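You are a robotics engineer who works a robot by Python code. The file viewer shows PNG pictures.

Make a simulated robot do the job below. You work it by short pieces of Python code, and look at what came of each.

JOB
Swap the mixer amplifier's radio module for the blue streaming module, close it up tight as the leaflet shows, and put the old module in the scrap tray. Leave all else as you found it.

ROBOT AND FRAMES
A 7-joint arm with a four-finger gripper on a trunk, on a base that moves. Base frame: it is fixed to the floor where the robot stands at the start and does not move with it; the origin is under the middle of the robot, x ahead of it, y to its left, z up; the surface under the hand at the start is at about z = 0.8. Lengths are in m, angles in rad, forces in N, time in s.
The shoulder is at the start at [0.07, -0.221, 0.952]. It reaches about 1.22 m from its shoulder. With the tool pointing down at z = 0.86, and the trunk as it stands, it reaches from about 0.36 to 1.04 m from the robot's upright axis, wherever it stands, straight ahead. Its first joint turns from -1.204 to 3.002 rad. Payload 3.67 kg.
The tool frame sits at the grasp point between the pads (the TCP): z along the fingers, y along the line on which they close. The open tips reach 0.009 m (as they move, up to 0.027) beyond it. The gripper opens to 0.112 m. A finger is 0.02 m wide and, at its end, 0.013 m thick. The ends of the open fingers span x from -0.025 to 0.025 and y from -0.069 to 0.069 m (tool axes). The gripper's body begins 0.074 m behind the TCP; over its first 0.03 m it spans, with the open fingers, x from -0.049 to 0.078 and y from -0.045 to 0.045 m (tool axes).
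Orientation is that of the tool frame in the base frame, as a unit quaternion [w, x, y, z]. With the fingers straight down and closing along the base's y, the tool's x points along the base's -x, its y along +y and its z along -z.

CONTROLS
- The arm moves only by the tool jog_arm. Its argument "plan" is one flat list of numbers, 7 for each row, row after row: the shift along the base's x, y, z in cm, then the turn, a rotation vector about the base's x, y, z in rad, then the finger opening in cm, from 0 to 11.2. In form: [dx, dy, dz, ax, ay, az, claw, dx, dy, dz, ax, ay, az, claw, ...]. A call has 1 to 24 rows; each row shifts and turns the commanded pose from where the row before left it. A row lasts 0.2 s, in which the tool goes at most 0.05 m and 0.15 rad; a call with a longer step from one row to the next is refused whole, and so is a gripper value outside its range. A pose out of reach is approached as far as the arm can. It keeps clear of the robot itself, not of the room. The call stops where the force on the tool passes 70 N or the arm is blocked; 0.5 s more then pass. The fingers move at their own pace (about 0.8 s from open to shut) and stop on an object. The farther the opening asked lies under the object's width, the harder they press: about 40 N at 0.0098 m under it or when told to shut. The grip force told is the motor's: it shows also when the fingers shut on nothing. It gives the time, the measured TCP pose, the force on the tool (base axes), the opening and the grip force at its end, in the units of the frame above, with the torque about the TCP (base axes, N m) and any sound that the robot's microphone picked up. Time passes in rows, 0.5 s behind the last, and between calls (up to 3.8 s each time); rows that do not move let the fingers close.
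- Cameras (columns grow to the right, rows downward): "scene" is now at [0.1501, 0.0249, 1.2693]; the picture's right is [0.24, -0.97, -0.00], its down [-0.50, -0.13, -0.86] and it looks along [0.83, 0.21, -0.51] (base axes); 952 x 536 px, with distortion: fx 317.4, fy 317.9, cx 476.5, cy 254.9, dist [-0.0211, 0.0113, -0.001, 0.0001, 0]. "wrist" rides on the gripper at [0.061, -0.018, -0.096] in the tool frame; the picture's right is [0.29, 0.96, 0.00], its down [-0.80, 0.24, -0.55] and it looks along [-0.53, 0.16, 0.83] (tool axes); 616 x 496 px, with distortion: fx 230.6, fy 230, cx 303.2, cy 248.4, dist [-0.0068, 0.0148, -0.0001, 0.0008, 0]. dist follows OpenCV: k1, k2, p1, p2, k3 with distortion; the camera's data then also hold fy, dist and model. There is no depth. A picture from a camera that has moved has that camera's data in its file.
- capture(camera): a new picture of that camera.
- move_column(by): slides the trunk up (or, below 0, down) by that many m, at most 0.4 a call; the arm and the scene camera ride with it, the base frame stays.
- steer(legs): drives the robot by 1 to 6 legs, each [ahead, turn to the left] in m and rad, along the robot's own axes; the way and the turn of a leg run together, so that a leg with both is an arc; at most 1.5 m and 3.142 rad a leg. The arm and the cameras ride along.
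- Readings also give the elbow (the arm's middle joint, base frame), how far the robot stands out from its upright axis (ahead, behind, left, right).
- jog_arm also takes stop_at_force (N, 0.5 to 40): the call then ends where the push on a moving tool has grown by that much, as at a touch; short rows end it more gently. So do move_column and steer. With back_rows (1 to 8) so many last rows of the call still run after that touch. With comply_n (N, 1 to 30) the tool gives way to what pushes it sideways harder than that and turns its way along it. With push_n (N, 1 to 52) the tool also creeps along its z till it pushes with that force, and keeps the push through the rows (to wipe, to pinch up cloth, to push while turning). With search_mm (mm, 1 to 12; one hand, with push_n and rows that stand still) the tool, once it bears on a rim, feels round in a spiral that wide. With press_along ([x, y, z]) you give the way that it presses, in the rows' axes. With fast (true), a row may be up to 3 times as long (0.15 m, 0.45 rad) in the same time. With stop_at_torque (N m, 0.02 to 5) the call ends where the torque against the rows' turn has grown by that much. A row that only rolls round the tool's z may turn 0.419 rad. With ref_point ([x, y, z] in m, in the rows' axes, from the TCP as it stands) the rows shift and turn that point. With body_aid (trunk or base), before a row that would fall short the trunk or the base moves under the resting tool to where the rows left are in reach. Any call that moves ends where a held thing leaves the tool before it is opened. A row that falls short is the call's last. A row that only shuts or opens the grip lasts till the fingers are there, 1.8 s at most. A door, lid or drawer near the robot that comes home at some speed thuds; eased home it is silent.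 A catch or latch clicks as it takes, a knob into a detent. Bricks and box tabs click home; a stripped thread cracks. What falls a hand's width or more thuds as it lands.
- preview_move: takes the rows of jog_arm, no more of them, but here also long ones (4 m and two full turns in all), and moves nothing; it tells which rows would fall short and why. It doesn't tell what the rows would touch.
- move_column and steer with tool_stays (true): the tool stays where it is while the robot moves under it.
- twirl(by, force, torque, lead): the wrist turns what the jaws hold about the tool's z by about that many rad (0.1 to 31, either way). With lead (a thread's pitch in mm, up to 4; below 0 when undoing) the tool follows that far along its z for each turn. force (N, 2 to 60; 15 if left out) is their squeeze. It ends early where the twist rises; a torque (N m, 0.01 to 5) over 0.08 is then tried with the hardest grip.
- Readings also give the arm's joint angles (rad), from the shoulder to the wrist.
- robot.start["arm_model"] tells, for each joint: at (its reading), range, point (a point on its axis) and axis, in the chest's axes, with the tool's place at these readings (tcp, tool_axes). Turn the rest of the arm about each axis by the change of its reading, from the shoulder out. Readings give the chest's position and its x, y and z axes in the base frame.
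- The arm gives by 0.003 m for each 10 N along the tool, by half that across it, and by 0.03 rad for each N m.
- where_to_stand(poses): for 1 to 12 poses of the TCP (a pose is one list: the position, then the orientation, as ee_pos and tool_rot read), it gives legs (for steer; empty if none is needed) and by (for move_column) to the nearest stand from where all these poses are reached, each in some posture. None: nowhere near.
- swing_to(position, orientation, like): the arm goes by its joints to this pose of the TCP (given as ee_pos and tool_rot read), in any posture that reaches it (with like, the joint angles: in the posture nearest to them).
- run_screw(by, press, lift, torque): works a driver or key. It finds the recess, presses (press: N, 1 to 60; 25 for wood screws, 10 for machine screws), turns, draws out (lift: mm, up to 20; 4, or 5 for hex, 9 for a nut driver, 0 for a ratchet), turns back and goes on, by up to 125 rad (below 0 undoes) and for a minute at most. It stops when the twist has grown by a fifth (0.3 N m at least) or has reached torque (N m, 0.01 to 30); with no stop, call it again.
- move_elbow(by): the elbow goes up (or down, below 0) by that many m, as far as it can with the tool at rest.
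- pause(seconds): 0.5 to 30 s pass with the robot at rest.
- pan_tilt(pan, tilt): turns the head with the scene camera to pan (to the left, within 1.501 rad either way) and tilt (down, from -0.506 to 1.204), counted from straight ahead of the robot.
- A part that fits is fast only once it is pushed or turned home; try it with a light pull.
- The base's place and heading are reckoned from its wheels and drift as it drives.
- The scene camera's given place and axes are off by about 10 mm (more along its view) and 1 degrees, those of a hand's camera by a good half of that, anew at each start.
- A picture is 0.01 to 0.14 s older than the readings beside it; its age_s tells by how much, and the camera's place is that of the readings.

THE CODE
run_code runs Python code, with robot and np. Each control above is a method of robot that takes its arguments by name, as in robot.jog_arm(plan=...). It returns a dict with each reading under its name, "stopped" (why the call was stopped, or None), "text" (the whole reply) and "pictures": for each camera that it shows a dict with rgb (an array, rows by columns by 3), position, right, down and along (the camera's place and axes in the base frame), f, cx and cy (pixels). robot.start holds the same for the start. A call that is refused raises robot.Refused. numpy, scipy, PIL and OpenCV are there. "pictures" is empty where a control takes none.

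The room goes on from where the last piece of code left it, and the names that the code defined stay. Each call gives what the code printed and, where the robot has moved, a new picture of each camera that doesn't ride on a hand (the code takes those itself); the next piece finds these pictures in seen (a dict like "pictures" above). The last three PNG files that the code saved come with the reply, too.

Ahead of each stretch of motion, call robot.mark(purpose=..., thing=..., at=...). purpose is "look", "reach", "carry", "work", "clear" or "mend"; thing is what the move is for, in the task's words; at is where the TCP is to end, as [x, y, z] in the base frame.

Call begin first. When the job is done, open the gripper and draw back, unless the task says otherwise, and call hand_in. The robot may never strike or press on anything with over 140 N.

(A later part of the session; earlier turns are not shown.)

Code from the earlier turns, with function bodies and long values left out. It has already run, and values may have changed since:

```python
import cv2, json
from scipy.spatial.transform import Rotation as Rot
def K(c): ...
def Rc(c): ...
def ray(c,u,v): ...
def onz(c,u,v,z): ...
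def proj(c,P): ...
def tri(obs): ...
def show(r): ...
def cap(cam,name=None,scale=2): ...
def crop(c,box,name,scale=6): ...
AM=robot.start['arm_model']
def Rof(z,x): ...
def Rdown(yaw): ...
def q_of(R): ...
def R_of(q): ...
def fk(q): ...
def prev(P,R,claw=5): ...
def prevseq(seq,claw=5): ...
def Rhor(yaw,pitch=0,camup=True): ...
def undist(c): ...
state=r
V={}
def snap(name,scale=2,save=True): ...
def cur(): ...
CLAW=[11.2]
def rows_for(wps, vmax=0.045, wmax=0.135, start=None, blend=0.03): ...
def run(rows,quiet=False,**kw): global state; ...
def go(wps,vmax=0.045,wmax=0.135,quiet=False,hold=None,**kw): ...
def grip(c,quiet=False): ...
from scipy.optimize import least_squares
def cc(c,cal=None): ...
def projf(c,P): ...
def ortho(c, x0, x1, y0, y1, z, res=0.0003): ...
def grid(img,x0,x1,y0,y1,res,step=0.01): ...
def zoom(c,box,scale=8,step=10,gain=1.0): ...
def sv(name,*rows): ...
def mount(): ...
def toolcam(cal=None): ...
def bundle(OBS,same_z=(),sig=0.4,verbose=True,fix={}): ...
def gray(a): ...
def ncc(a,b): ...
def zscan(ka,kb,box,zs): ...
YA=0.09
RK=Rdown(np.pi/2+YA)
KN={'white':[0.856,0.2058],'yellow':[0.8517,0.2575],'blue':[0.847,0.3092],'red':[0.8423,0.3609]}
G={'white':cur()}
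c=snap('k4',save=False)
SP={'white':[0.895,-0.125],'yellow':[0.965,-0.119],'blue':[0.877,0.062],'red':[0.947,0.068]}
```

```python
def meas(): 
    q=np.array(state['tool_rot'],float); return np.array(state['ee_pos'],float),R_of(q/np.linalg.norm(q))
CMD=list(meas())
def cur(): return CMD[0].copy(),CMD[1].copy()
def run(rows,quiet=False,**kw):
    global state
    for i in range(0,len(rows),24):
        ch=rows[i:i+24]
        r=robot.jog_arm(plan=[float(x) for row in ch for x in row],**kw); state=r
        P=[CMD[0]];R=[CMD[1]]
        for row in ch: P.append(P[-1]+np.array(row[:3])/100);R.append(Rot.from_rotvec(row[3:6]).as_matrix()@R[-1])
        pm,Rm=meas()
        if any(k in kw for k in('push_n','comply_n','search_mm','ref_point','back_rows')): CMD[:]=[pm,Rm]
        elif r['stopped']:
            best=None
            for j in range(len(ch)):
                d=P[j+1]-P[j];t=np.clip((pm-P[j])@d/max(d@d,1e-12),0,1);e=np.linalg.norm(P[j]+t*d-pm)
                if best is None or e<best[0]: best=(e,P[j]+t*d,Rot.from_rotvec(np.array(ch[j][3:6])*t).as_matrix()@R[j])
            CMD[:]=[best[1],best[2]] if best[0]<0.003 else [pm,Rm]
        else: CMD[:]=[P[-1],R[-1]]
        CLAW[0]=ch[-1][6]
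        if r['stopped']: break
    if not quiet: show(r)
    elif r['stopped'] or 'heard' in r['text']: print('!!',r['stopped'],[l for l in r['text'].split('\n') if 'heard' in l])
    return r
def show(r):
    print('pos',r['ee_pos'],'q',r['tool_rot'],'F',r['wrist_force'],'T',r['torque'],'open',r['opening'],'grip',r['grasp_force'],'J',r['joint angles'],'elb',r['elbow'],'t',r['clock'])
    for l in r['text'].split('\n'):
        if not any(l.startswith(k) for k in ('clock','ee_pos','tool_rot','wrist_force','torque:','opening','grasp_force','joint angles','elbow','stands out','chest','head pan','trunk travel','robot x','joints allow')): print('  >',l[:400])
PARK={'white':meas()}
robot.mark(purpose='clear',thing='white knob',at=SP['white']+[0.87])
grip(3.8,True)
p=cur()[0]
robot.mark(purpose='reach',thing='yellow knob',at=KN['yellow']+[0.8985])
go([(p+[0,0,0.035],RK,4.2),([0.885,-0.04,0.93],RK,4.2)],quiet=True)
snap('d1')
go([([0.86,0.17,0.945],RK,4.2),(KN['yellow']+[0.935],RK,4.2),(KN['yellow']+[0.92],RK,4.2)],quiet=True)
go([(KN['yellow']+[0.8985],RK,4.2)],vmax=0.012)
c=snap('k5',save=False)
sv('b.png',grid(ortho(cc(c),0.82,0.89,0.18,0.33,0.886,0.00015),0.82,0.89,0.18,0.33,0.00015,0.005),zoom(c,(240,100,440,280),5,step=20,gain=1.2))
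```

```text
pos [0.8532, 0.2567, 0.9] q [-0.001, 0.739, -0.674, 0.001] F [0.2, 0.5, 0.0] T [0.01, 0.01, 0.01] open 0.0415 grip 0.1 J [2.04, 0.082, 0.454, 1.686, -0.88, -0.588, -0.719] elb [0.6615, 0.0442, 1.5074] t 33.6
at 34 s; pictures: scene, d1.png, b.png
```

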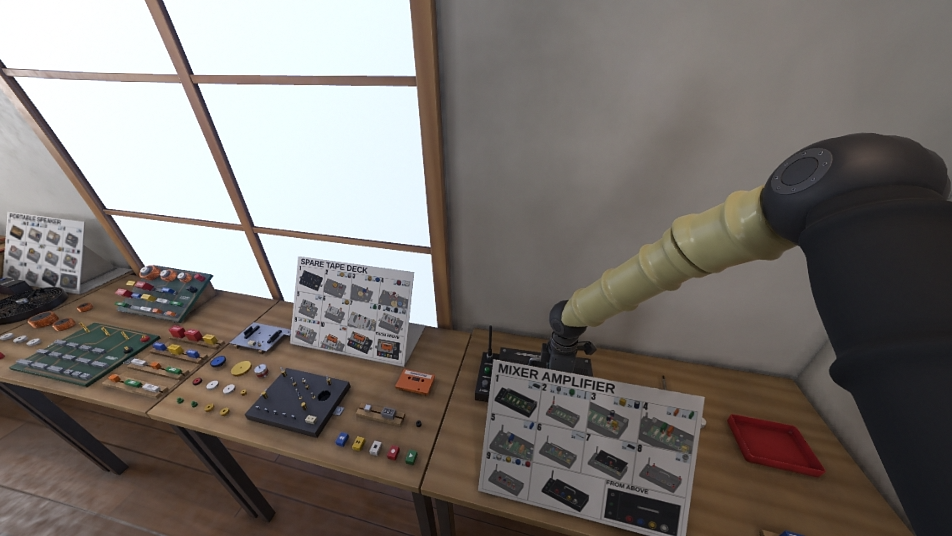

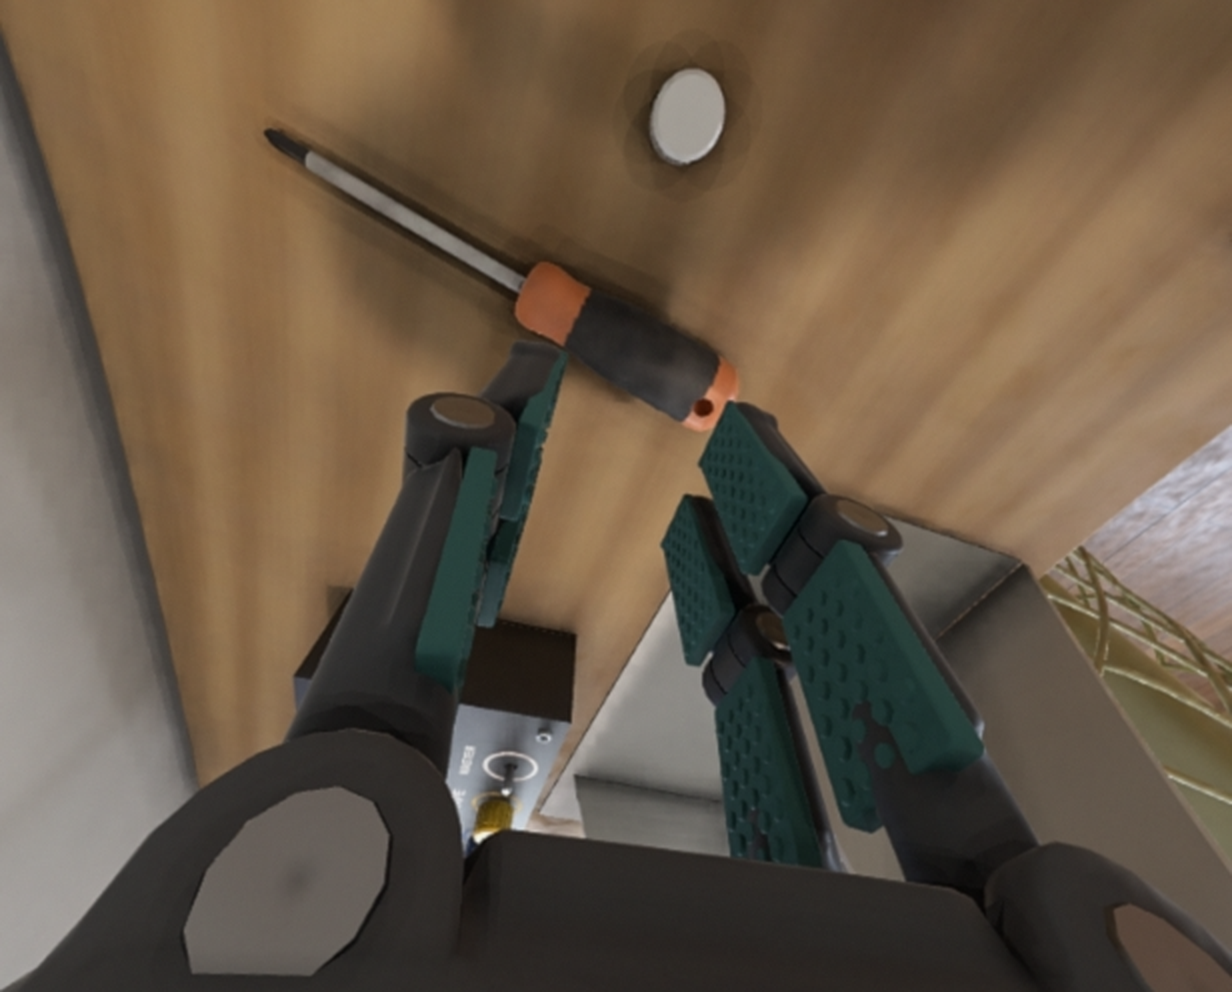

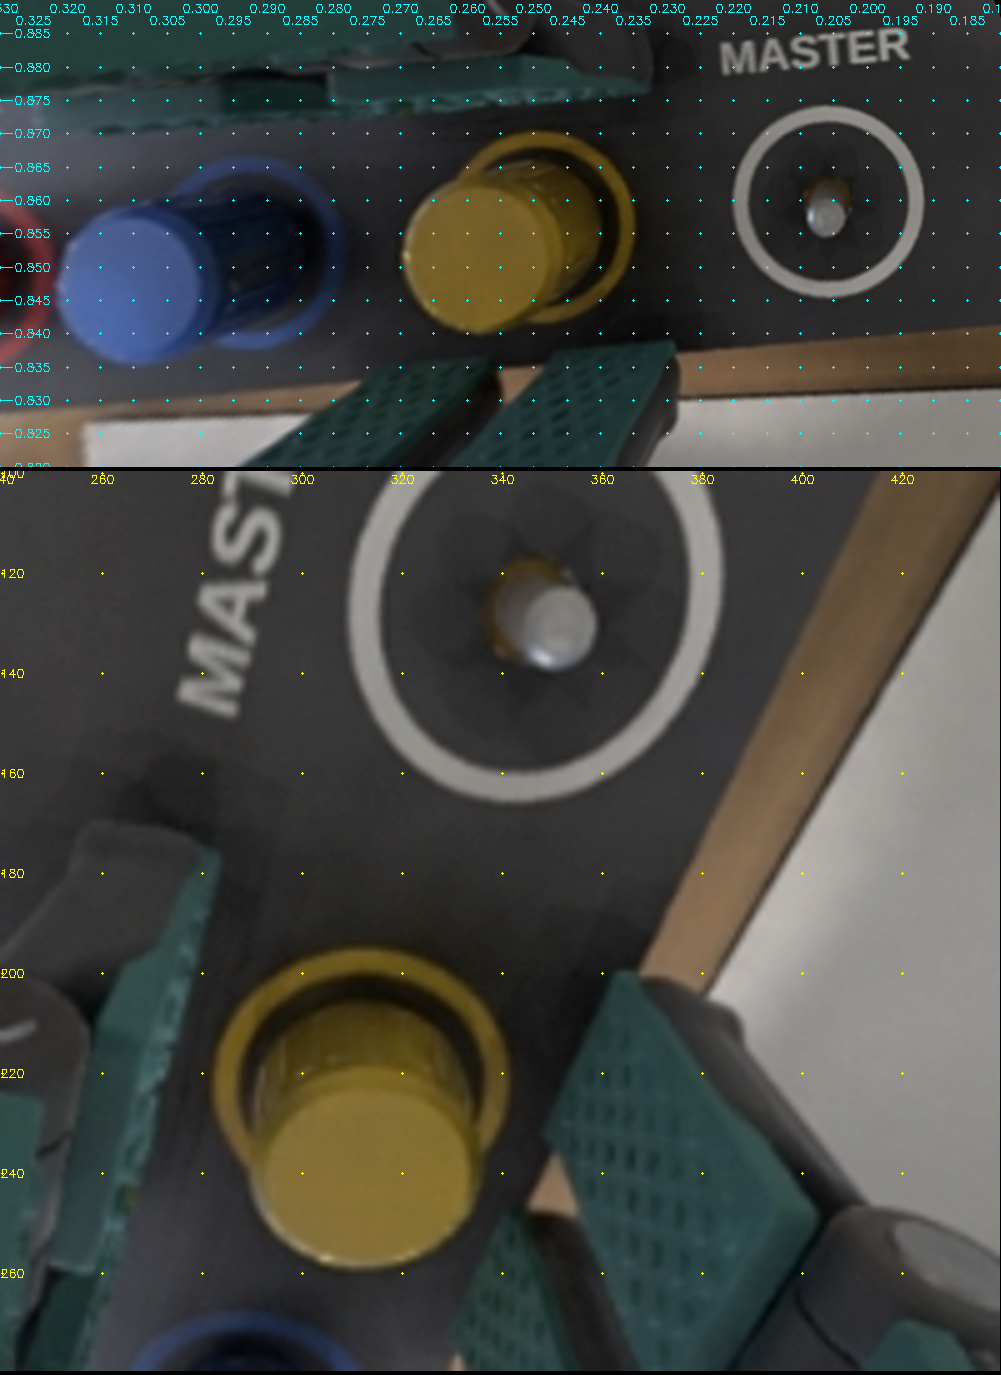

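```python
def resync(k=0.6):
    pm,Rm=meas(); CMD[0]=CMD[0]+k*(pm-CMD[0]); CMD[1]=Rot.from_rotvec(k*Rot.from_matrix(Rm@CMD[1].T).as_rotvec()).as_matrix()@CMD[1]
def circ(c,xy,z,rad,span=0.004,arc=None,res=0.0001):
    # centre of a round edge of known radius on plane z
    m=rad+span+0.003;x0,x1,y0,y1=xy[0]-m,xy[0]+m,xy[1]-m,xy[1]+m
    im=cv2.GaussianBlur(ortho(cc(c),x0,x1,y0,y1,z,res).astype(np.float32),(0,0),2)
    gx=-cv2.Sobel(im,cv2.CV_32F,0,1);gy=-cv2.Sobel(im,cv2.CV_32F,1,0)
    th=np.linspace(0,2*np.pi,72,endpoint=False) if arc is None else np.linspace(arc[0],arc[1],60)
    best=(-1,)
    ds=np.arange(-span,span,res*2)
    DX,DY=np.meshgrid(ds,ds,indexing='ij')
    X=xy[0]+DX[...,None]+rad*np.cos(th);Y=xy[1]+DY[...,None]+rad*np.sin(th)
    i=np.round((x1-X)/res).astype(int);j=np.round((y1-Y)/res).astype(int)
    g=np.linalg.norm(gx[i,j]*np.cos(th)[:,None]+gy[i,j]*np.sin(th)[:,None],axis=-1)
    s=np.sqrt(g).mean(-1);a,b=np.unravel_index(np.argmax(s),s.shape)
    return np.array([xy[0]+ds[a],xy[1]+ds[b]])
def knob_center(c,xy,z=0.886): return circ(c,xy,z,0.0118,arc=(-0.3,np.pi+0.3))
print(knob_center(V['k3'],KN['white']),knob_center(V['k5'],KN['yellow']),knob_center(V['k5'],KN['blue']))
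def pull_and_park(n,ctr,via):
    pm,_=meas(); d=np.r_[ctr-pm[:2],0.8985-pm[2]]*100
    if np.abs(d).max()>0.08: run([list(d)+[0,0,0,CLAW[0]],[0]*6+[1.2]],True); resync(0.3)
    else: grip(1.2,True)
    G[n]=meas(); print(n,'grip',G[n][0],state['opening'],state['wrist_force'])
    robot.mark(purpose='work',thing=n+' knob',at=list(ctr)+[0.93])
    r=run([[0,0,0.5,0,0,0,1.2]]*5,True,stop_at_force=35)
    if r['stopped']: return r
    robot.mark(purpose='carry',thing=n+' knob',at=SP[n]+[0.83])
    go([(list(ctr)+[0.935],RK,1.2)]+[(v,RK,1.2) for v in via]+[(SP[n]+[0.87],RK,1.2),(SP[n]+[0.839],RK,1.2)],quiet=True)
    r=run([[0,0,-0.2,0,0,0,1.2]]*8,stop_at_force=3); PARK[n]=meas()
    return r
r=pull_and_park('yellow',knob_center(V['k5'],KN['yellow']),[[0.865,0.13,0.94],[0.95,-0.09,0.90]])
snap('p3')
```

```text
[0.8572 0.2054] [0.8519 0.2577] [0.8472 0.3096]
yellow grip [0.8516 0.259  0.8992] 0.022 [1.3, -0.5, 2.1]
!! None ['heard: pop']
pos [0.966, -0.1202, 0.8301] q [0.0, 0.739, -0.673, 0.0] F [0.3, 0.2, -0.4] T [-0.03, -0.02, 0.0] open 0.022 grip 36.4 J [1.831, 0.564, 0.433, 1.292, -0.883, -0.756, -1.367] elb [0.6239, -0.1915, 1.386] t 40.5
  > stopped in row 7: the force on the tool changed by as much as was asked; the commanded pose now lies on the row's line, as far along as the tool got
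at 40 s; pictures: scene, p3.png
```

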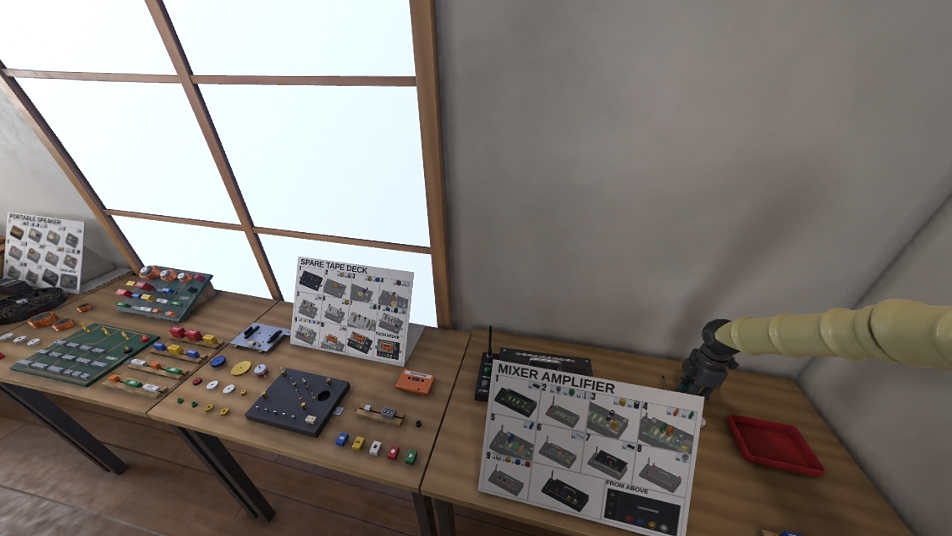

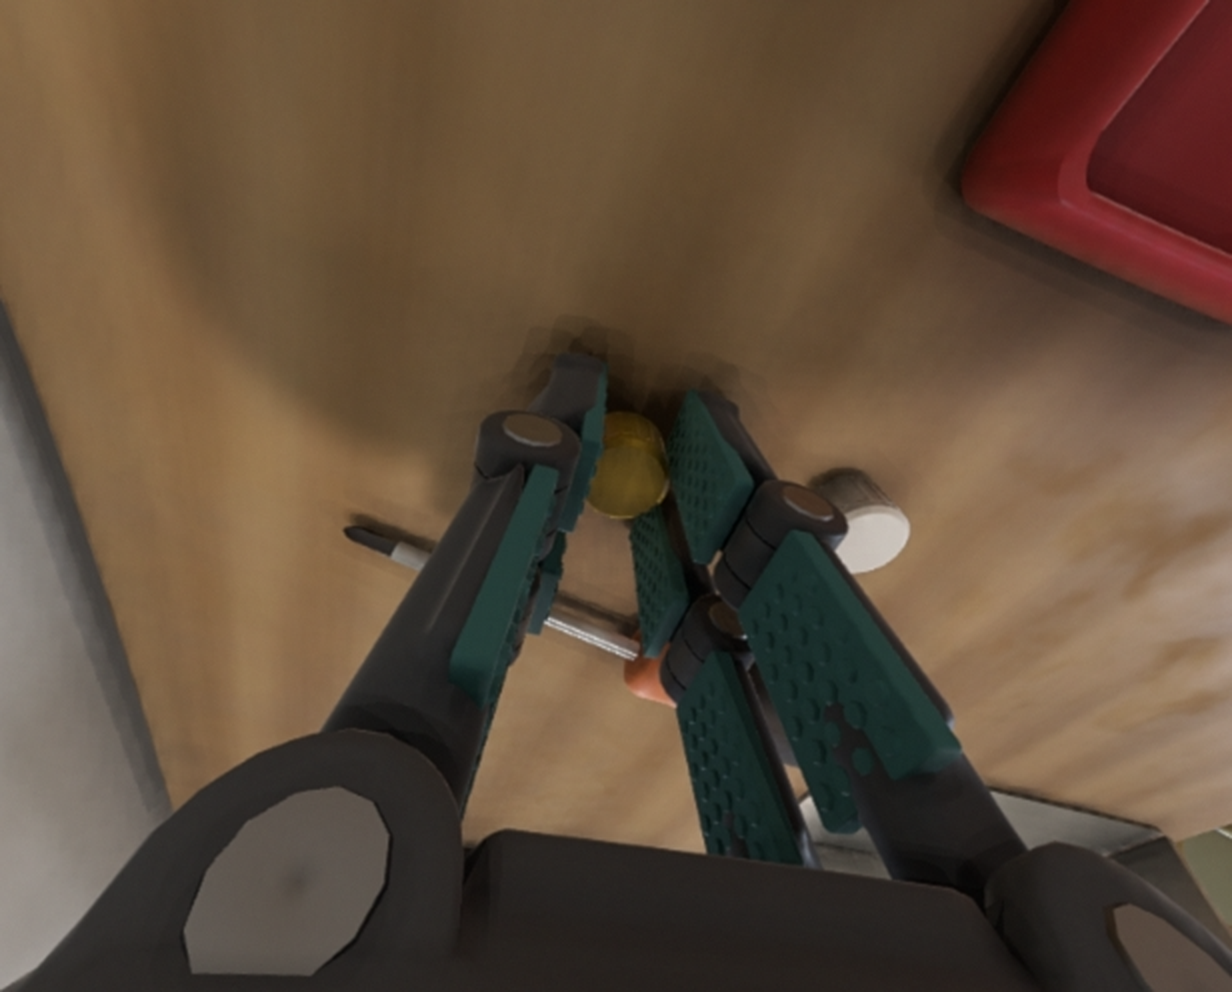

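```python
def release_and_reach(prevn,n,via,pic=None):
    robot.mark(purpose='clear',thing=prevn+' knob',at=SP[prevn]+[0.865])
    grip(3.8,True); p=cur()[0]
    robot.mark(purpose='reach',thing=n+' knob',at=KN[n]+[0.8985])
    go([(p+[0,0,0.035],RK,4.2)]+[(v,RK,4.2) for v in via]+[(KN[n]+[0.938],RK,4.2),(KN[n]+[0.922],RK,4.2)],quiet=True)
    resync(); c=snap(n+'_a',save=False); ctr=knob_center(c,KN[n]); print(n,'centre',ctr)
    go([(list(ctr)+[0.8985],RK,4.2)],vmax=0.012,quiet=True); resync()
    c=snap(n+'_b',save=False); ctr2=knob_center(c,KN[n]); print(n,'centre',ctr2,state['ee_pos'])
    return ctr2
ctr=release_and_reach('yellow','blue',[[0.94,-0.03,0.925],[0.865,0.17,0.945]])
assert np.linalg.norm(ctr-KN['blue'])<0.003
r=pull_and_park('blue',ctr,[[0.865,0.13,0.94],[0.876,0.07,0.91]])
assert r['stopped'] and r['ee_pos'][2]<0.835
ctr=release_and_reach('blue','red',[[0.876,0.07,0.91],[0.865,0.13,0.945]])
assert np.linalg.norm(ctr-KN['red'])<0.003
r=pull_and_park('red',ctr,[[0.86,0.2,0.945],[0.93,0.10,0.935],[0.946,0.072,0.905]])
snap('p4')
```

```text
blue centre [0.8474 0.3092]
blue centre [0.8478 0.3086] [0.8474, 0.3093, 0.8983]
!! None ['heard: pop']
blue grip [0.8475 0.309  0.8982] 0.0219 [-0.4, -0.2, 0.3]
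pos [0.8774, 0.0612, 0.8284] q [0.0, 0.736, -0.677, 0.0] F [0.4, 0.1, 0.7] T [0.01, -0.01, 0.04] open 0.0219 grip 34.6 J [1.951, 0.332, 0.332, 1.632, -0.948, -0.538, -0.951] elb [0.6602, -0.0881, 1.4552] t 51.3
  > stopped in row 7: the force on the tool changed by as much as was asked; the commanded pose now lies on the row's line, as far along as the tool got
red centre [0.8421 0.3617]
red centre [0.8413 0.3601] [0.8419, 0.3615, 0.8987]
red grip [0.8407 0.3607 0.8989] 0.0212 [3.0, -0.5, 0.9]
!! None ['heard: pop']
pos [0.9475, 0.0676, 0.8302] q [-0.002, 0.738, -0.675, 0.001] F [0.4, 0.6, 2.1] T [-0.01, -0.04, 0.03] open 0.0212 grip 36.1 J [1.873, 0.325, 0.414, 1.428, -0.873, -0.661, -1.079] elb [0.6695, -0.0816, 1.4169] t 62.2
  > stopped in row 7: the force on the tool changed by as much as was asked; the commanded pose now lies on the row's line, as far along as the tool got
at 62 s; pictures: scene, p4.png
```

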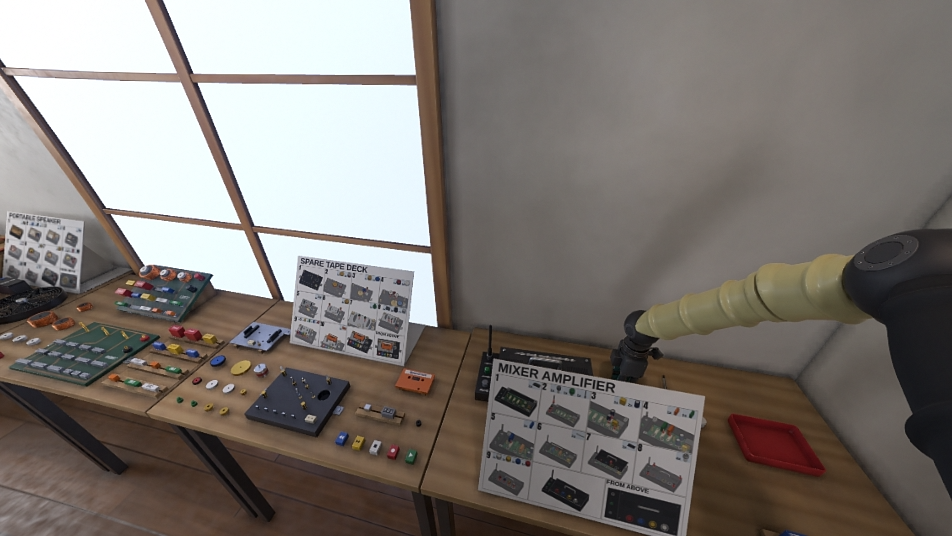

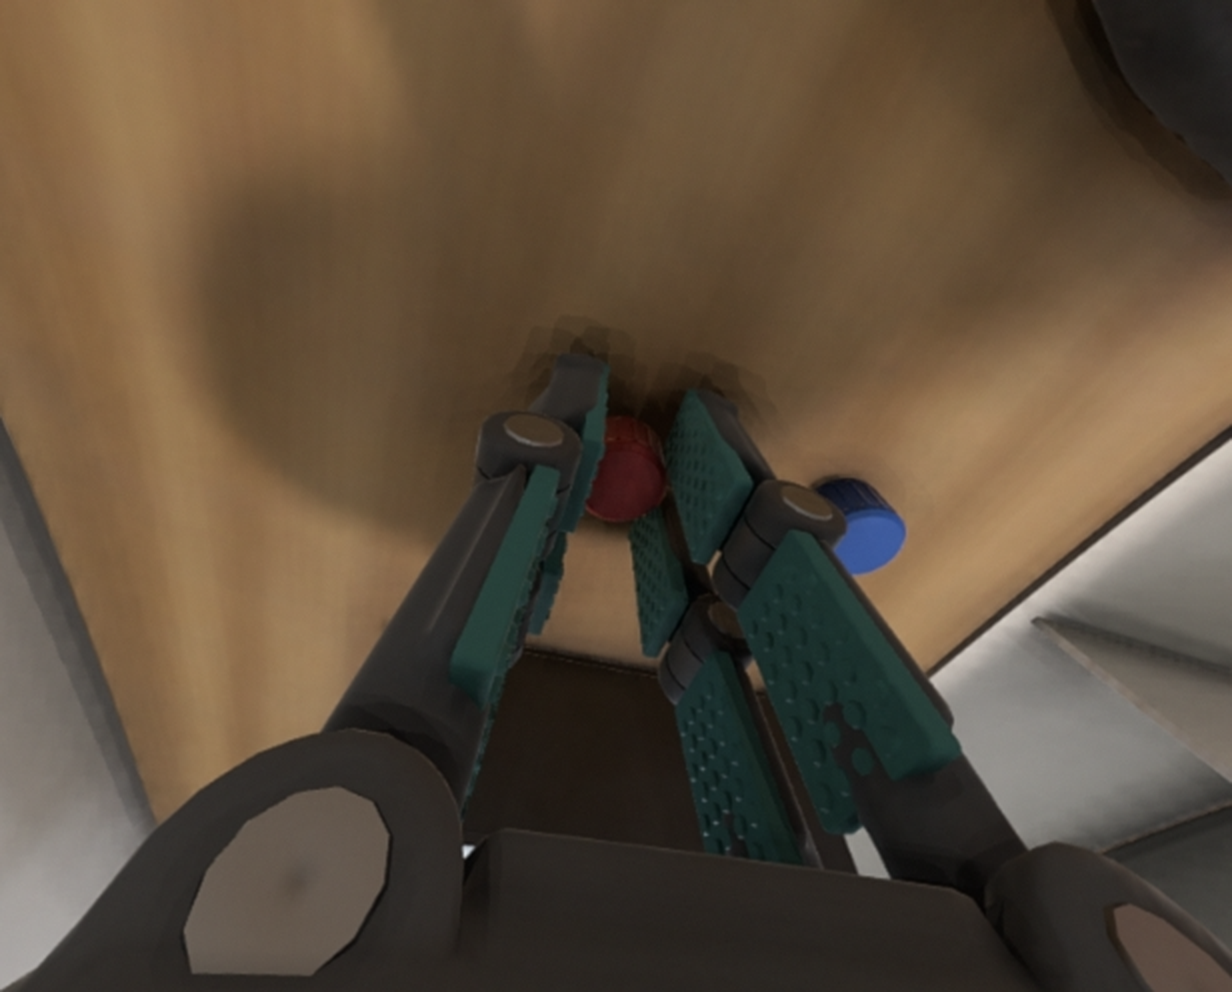

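```python
tip=tri([(cc(V['d1']),264/2,132/2),(cc(V['p2']),66/2,479/2),(cc(V['p3']),343/2,530/2),(cc(V['k1']),20/2,77/2)]);print('tip',tip)
print('hole',tri([(cc(V['d1']),704/2,407/2),(cc(V['p2']),659/2,746/2)]))
print('collar',tri([(cc(V['d1']),306/2,157/2),(cc(V['p2']),128/2,501/2),(cc(V['p3']),393/2,552/2)]))
sv('a.png',grid(ortho(cc(V['d1']),0.80,1.04,-0.15,0.0,0.8155,0.0002),0.80,1.04,-0.15,0.0,0.0002,0.01))
sv('b.png',zoom(V['d1'],(240,110,390,230),8,gain=1.5))
sv('c.png',[grid(ortho(cc(V[k]),0.78,0.97,-0.40,-0.17,0.825,0.0004),0.78,0.97,-0.40,-0.17,0.0004,0.02) for k in ('p1','w2')])
print(tri([(cc(V['p2']),630/2,30/2),(cc(V['p3']),964/2,180/2)]))
```

```text
tip (array([ 1.0335, -0.0657,  0.8043]), [[0.4, 3.1], [1.1, -1.0], [1.1, -1.0], [-2.1, -0.5]])
hole (array([ 0.8453, -0.0412,  0.8314]), [[-0.2, -0.0], [0.2, 0.1]])
collar (array([ 1.0175, -0.0661,  0.8084]), [[0.3, 0.4], [-1.2, 0.4], [0.4, -0.6]])
(array([ 0.9256, -0.2039,  0.804 ]), [[-1.4, 5.4], [3.1, -4.0]])
at 62 s; pictures: a.png, b.png, c.png
```

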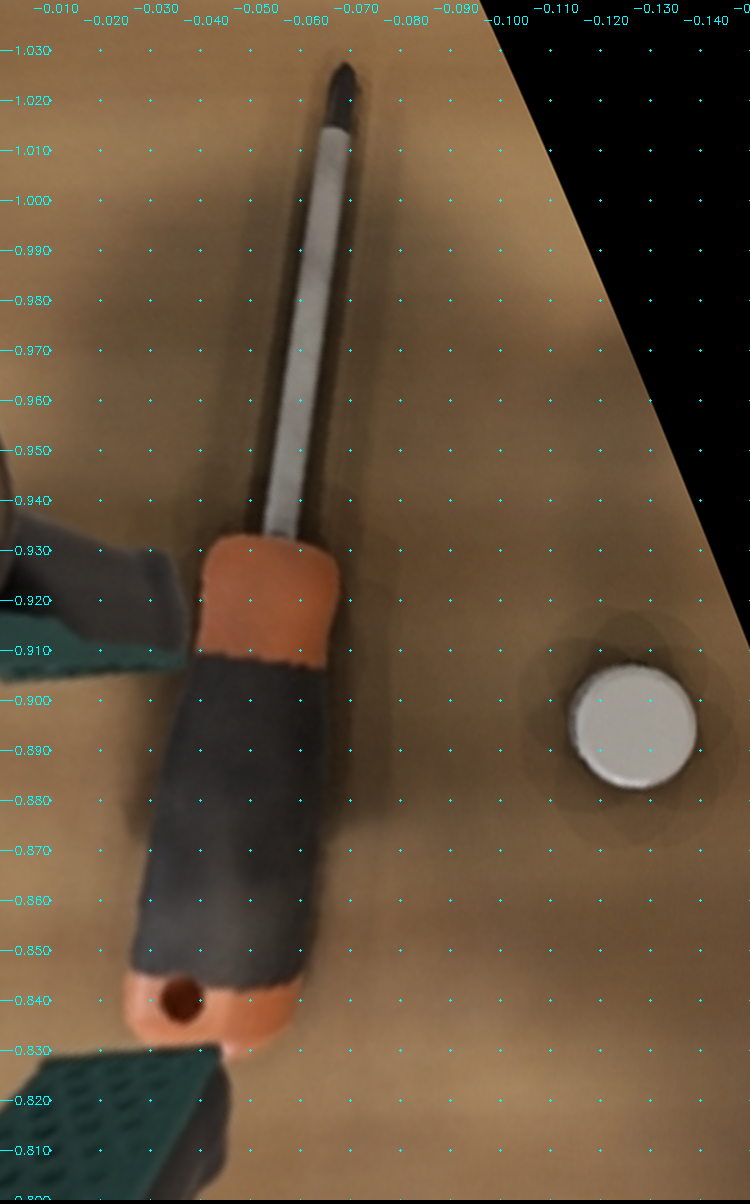

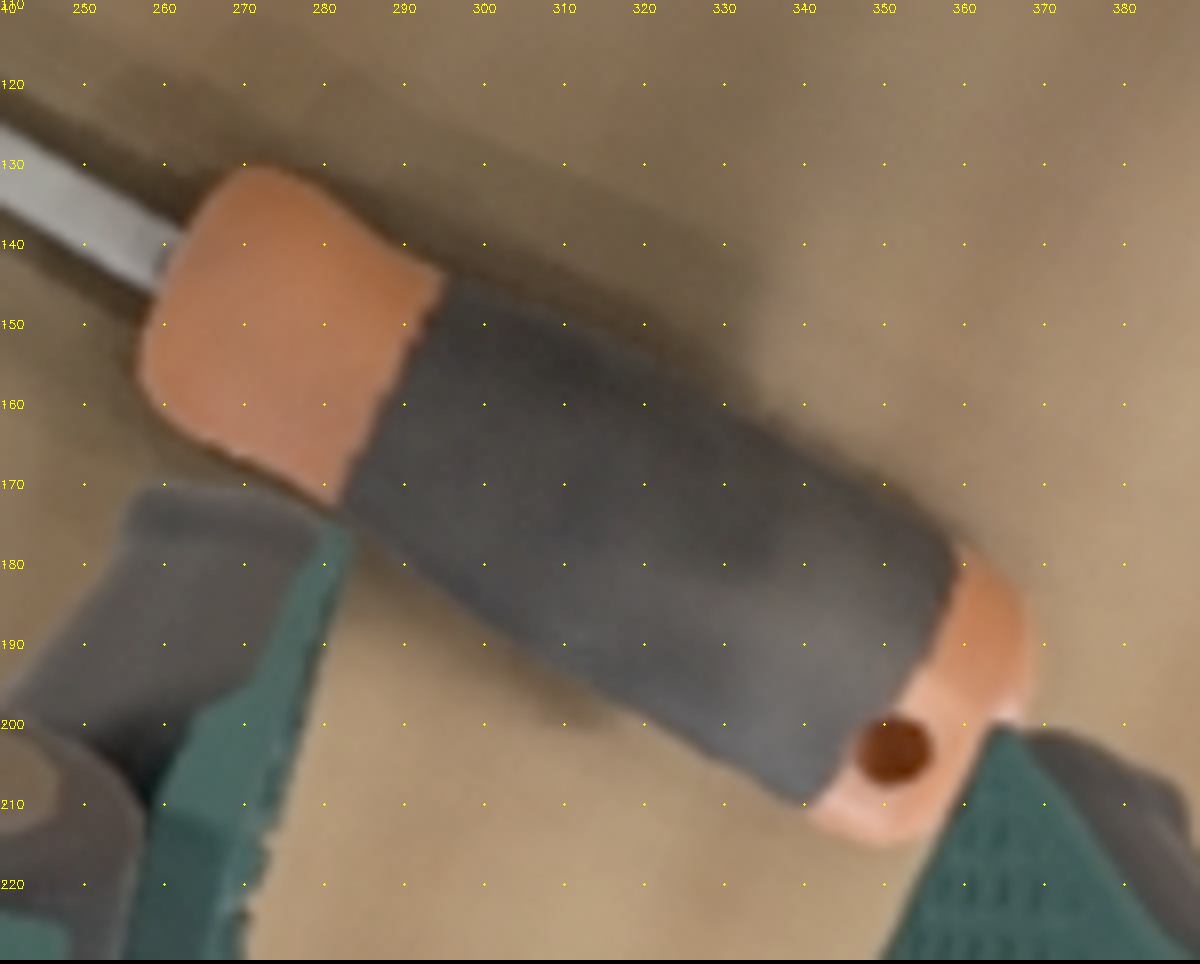

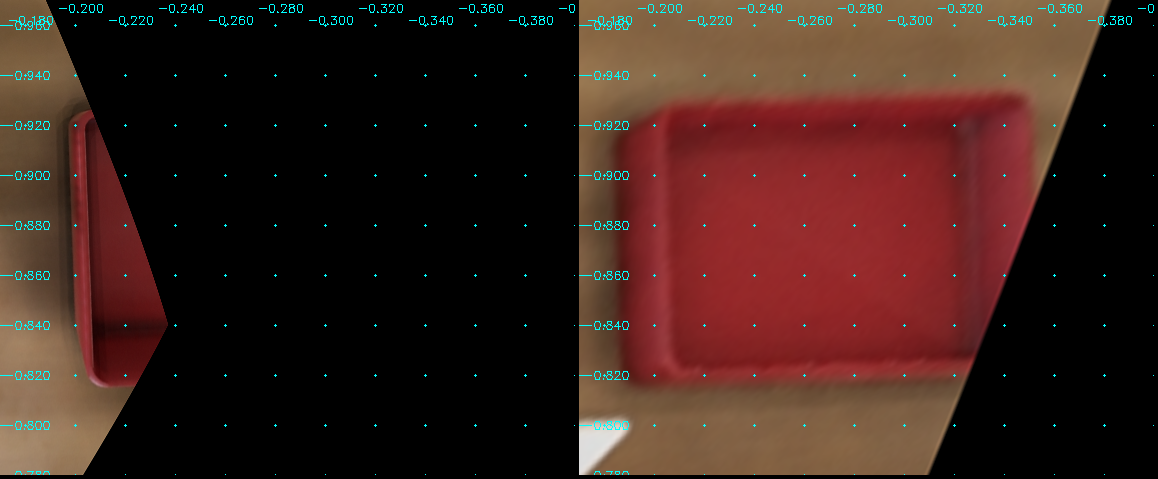

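```python
def chest():
    return np.array(state['chest position']),np.array(state['chest axes']).T
def fkw(q):
    p,R,pts=fk(q);c,A=chest();return c+A@p,A@R,c+pts@A.T
print(fkw(state['joint angles'])[0],state['ee_pos'],fkw(state['joint angles'])[2][3],state['elbow'])
LO,HI=np.array(AM['range']).T
def ik(P,R,q0,w=0.02):
    q0=np.array(q0,float)
    def f(q):
        p,Rr,_=fkw(q);return np.r_[(p-P)*10,Rot.from_matrix(Rr@R.T).as_rotvec()*2,(q-q0)*w]
    s=least_squares(f,np.clip(q0,LO+1e-3,HI-1e-3),bounds=(LO,HI));return s.x,np.linalg.norm(s.fun[:6])
qn=np.array(state['joint angles'])
for nm,P,R in [('pick0',[0.87,-0.047,0.832],Rdown(-0.12)),('pickpi',[0.87,-0.047,0.832],Rdown(np.pi-0.12)),('tray0',[0.82,-0.32,0.86],Rdown(0.05)),('traypi',[0.82,-0.32,0.86],Rdown(np.pi+0.05)),('inline',[0.79,-0.322,0.846],Rhor(0.05,0.14)),('inline_back',[0.73,-0.325,0.86],Rhor(0.05,0.14))]:
    for q0 in (qn,qn+[0,0,0,0,np.pi,1.3,np.pi],qn+[0,0,0,0,np.pi,-0.5,1.3],qn+[0,0,0,0,0,2,-1.5],qn+[0,0,0,0,0,2,3.5],qn+[0,0,0,0,-1.8,-0.5,1.3]):
        q,e=ik(np.array(P),R,q0)
        if e<0.01: print(nm,q.round(2),fkw(q)[2][3].round(2))
for i in range(3): 
    rr=robot.capture(camera='wrist'); print(rr.get('wrist_force'),rr.get('torque'),rr.get('ee_pos'))
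```

```text
[0.9476 0.0673 0.8311] [0.9475, 0.0676, 0.8302] [ 0.6679 -0.0815  1.4158] [0.6695, -0.0816, 1.4169]
pick0 [ 2.01  0.19 -0.04  1.63 -0.13 -0.38  0.06] [ 0.66 -0.03  1.49]
pick0 [ 1.9  -0.23 -0.5   1.63  1.1  -0.63 -0.84] [0.67 0.17 1.43]
pick0 [ 1.83 -0.33 -0.63  1.63 -1.88  0.74  2.23] [0.67 0.22 1.4 ]
pick0 [ 1.71  0.82  0.86  1.63 -1.5  -0.96  0.88] [ 0.56 -0.29  1.33]
pickpi [ 1.92  0.62  0.46  1.63 -1.2  -0.69 -2.34] [ 0.6  -0.22  1.42]
pickpi [1.92 0.62 0.45 1.63 1.95 0.69 0.8 ] [ 0.6  -0.22  1.42]
pickpi [2.01 0.32 0.09 1.63 2.58 0.43 0.39] [ 0.65 -0.09  1.48]
pickpi [ 2.01  0.35  0.13  1.63 -0.64 -0.44 -2.68] [ 0.64 -0.1   1.47]
pickpi [ 2.01  0.12 -0.11  1.63  0.12 -0.38  3.  ] [0.66 0.   1.49]
pickpi [ 2.    0.08 -0.15  1.63 -2.86  0.39 -0.26] [0.67 0.02 1.48]
tray0 [ 2.1   0.63 -0.11  1.52 -0.41 -0.52 -0.29] [ 0.56 -0.24  1.48]
tray0 [ 2.1   0.63 -0.12  1.52  2.73  0.52  2.85] [ 0.56 -0.24  1.48]
tray0 [ 1.89  0.14 -0.66  1.52  1.01 -0.71 -1.27] [ 0.68 -0.02  1.43]
tray0 [ 1.66  1.21  1.01  1.52  1.63  1.1  -2.9 ] [ 0.4  -0.41  1.3 ]
tray0 [ 1.79  0.03 -0.82  1.52 -1.92  0.85  1.78] [0.69 0.03 1.39]
tray0 [ 1.83  1.16  0.76  1.52 -1.42 -1.01  0.23] [ 0.42 -0.4   1.33]
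traypi [ 2.03  1.01  0.37  1.52 -1.18 -0.82 -2.98] [ 0.46 -0.36  1.4 ]
traypi [2.04 1.   0.37 1.52 1.96 0.82 0.16] [ 0.46 -0.36  1.4 ]
traypi [ 2.11  0.73 -0.01  1.52  2.49  0.58 -0.12] [ 0.54 -0.28  1.47]
traypi [ 2.06  0.97  0.3   1.52 -1.12 -0.78 -3.  ] [ 0.47 -0.35  1.41]
traypi [ 2.1   0.62 -0.12  1.52 -0.39 -0.52  2.83] [ 0.56 -0.24  1.48]
traypi [ 2.04  0.41 -0.35  1.52 -2.86  0.51 -0.8 ] [ 0.62 -0.15  1.48]
inline [ 2.78  2.29  0.14  1.75 -2.61  0.   -2.82] [ 0.1  -0.33  0.97]
inline [ 1.86  1.   -0.02  1.75 -0.99  1.24  3.  ] [ 0.46 -0.37  1.34]
inline [ 1.83  0.81 -0.17  1.75  2.28 -1.41 -0.01] [ 0.54 -0.31  1.36]
inline [ 1.77  0.62 -0.31  1.75 -0.71  1.56 -3.  ] [ 0.6  -0.24  1.35]
inline [ 1.86  1.   -0.01  1.75 -0.99  1.24  3.  ] [ 0.46 -0.37  1.34]
inline [ 1.16 -0.11 -1.1   1.75 -2.86 -1.8   1.13] [0.65 0.1  1.08]
inline_back [ 2.6   2.3   0.27  1.85 -2.58  0.02 -2.84] [ 0.04 -0.33  0.99]
inline_back [ 2.56  1.7  -0.22  1.85 -1.36  0.66  2.68] [ 0.18 -0.45  1.22]
inline_back [ 1.88  0.82 -0.28  1.85  2.25 -1.51 -0.03] [ 0.53 -0.32  1.37]
inline_back [ 1.78  0.61 -0.4   1.85 -0.73  1.69 -3.  ] [ 0.6  -0.24  1.35]
inline_back [ 1.95  1.   -0.18  1.85 -1.01  1.35  3.  ] [ 0.46 -0.37  1.37]
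inline_back [ 1.16 -0.09 -1.07  1.85 -2.86 -1.93  1.13] [0.65 0.09 1.08]
None None None
None None None
None None None
at 62 s; pictures: none, as the robot has not moved
```

```python
robot.mark(purpose='clear',thing='red knob',at=SP['red']+[0.865])
grip(3.8,True); p=cur()[0]
RD=Rdown(-0.122)
robot.mark(purpose='reach',thing='screwdriver',at=[0.869,-0.0465,0.832])
go([(p+[0,0,0.04],RK,4.2),([0.91,0.0,0.905],Rdown(0.8),5),([0.869,-0.0465,0.89],RD,5.6)]); resync()
c=snap('d2')
sv('a.png',grid(ortho(cc(c),0.80,1.04,-0.15,0.09,0.817,0.00025),0.80,1.04,-0.15,0.09,0.00025,0.01))
```

```text
pos [0.8691, -0.0465, 0.8897] q [-0.003, 0.061, 0.998, -0.002] F [-0.7, -0.2, -0.7] T [0.0, -0.02, -0.02] open 0.0552 grip 0.1 J [2.117, 0.239, 0.002, 1.682, -0.305, -0.445, 0.206] elb [0.6344, -0.0539, 1.5316] t 66.6
at 67 s; pictures: scene, d2.png, a.png
```

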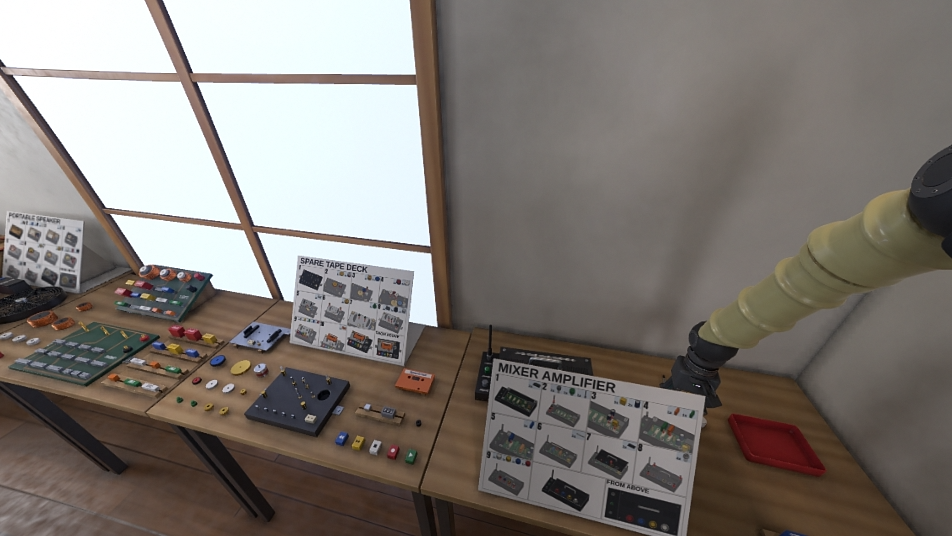

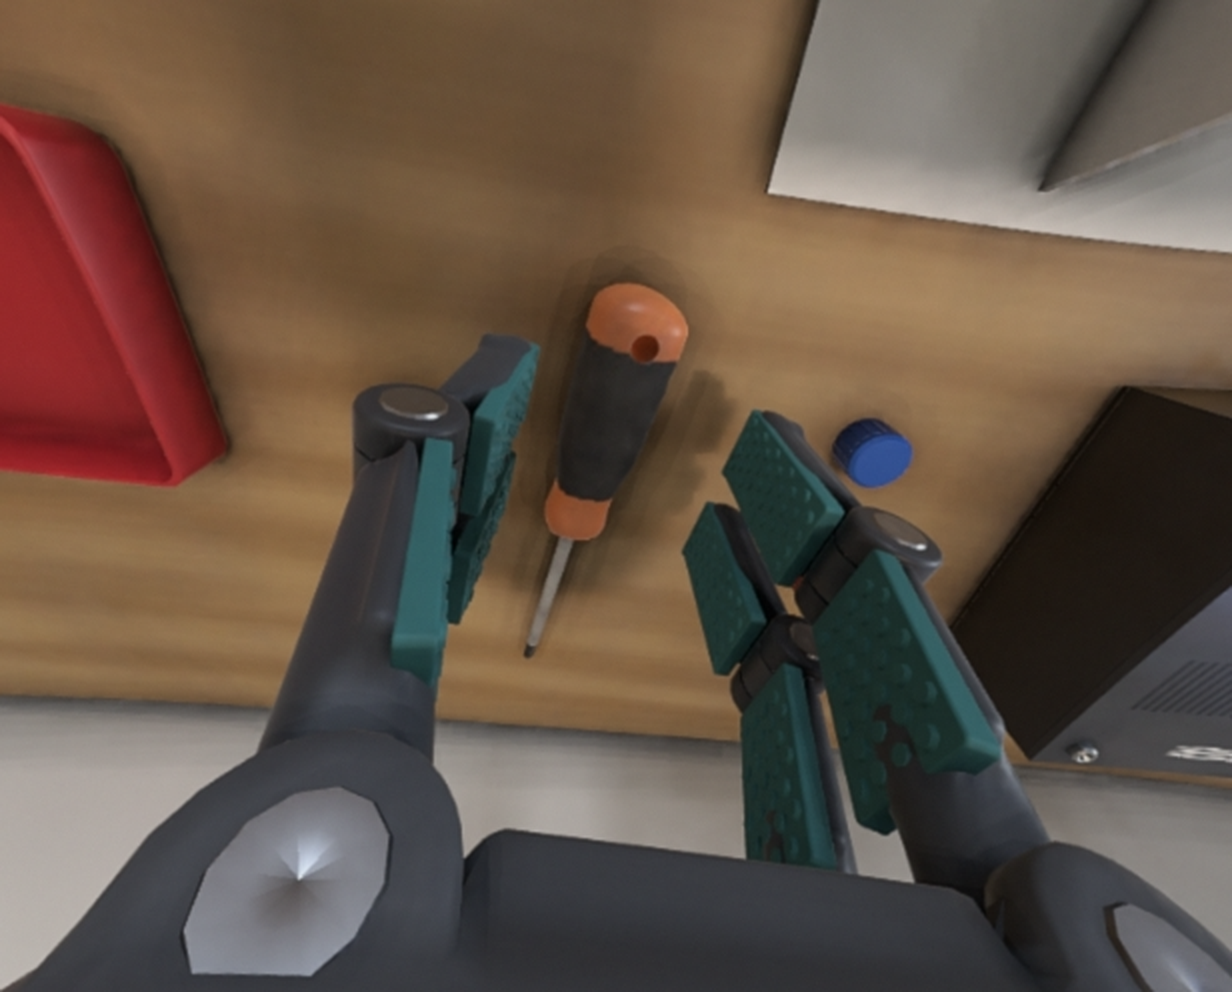

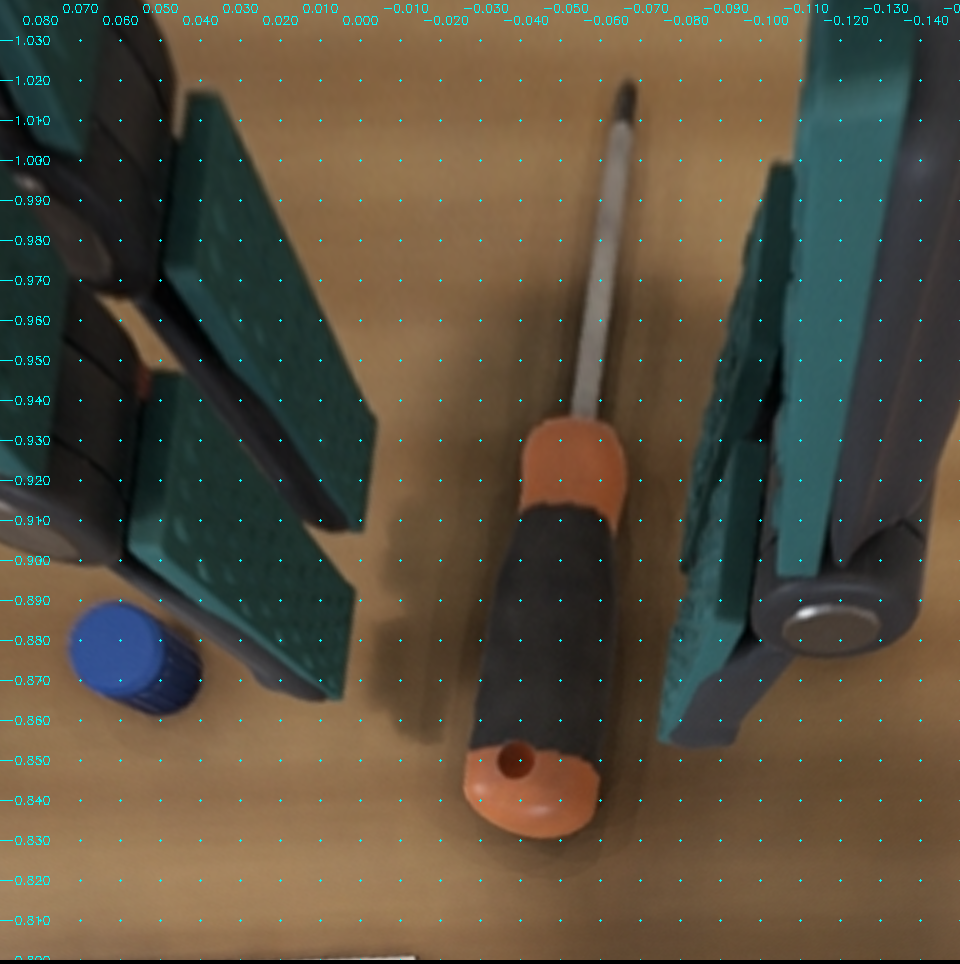

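```python
print('tip',tri([(cc(V['d1']),264/2,132/2),(cc(V['p2']),66/2,479/2),(cc(V['p3']),343/2,530/2),(cc(V['d2']),527.5/2,657/2)]))
print('hole',tri([(cc(V['d1']),351.3,203.2),(cc(V['p2']),659/2,746/2),(cc(V['d2']),644.5/2,347.5/2)]))
for z in (0.822,0.826,0.830):
    pass
ims=[[grid(ortho(cc(V[k]),0.80,0.95,-0.27,-0.18,z,0.0003),0.80,0.95,-0.27,-0.18,0.0003,0.02) for k in ('p1','p2','p3','d2')] for z in (0.823,0.828)]
sv('a.png',*ims)
go([([0.869,-0.0462,0.832],RD,5.6)],vmax=0.025,quiet=True)
r=grip(2.0); DRV_PICK=meas(); F0=[]
c=snap('d3')
```

```text
tip (array([ 1.0326, -0.0672,  0.8067]), [[-0.4, 0.8], [-2.0, -0.4], [1.0, 0.1], [-0.2, -0.4]])
hole (array([ 0.8458, -0.0411,  0.8315]), [[-0.1, 0.2], [-0.5, 0.2], [-0.6, -0.6]])
pos [0.8684, -0.0456, 0.8316] q [0.001, 0.061, 0.998, -0.001] F [0.6, -0.2, 0.2] T [0.04, 0.02, 0.0] open 0.0332 grip 40.3 J [2.019, 0.237, 0.009, 1.639, -0.302, -0.382, 0.202] elb [0.6518, -0.0478, 1.4874] t 68.4
  > mean force: [-0.29, 0.05, 0.28]
at 68 s; pictures: scene, a.png, d3.png
```

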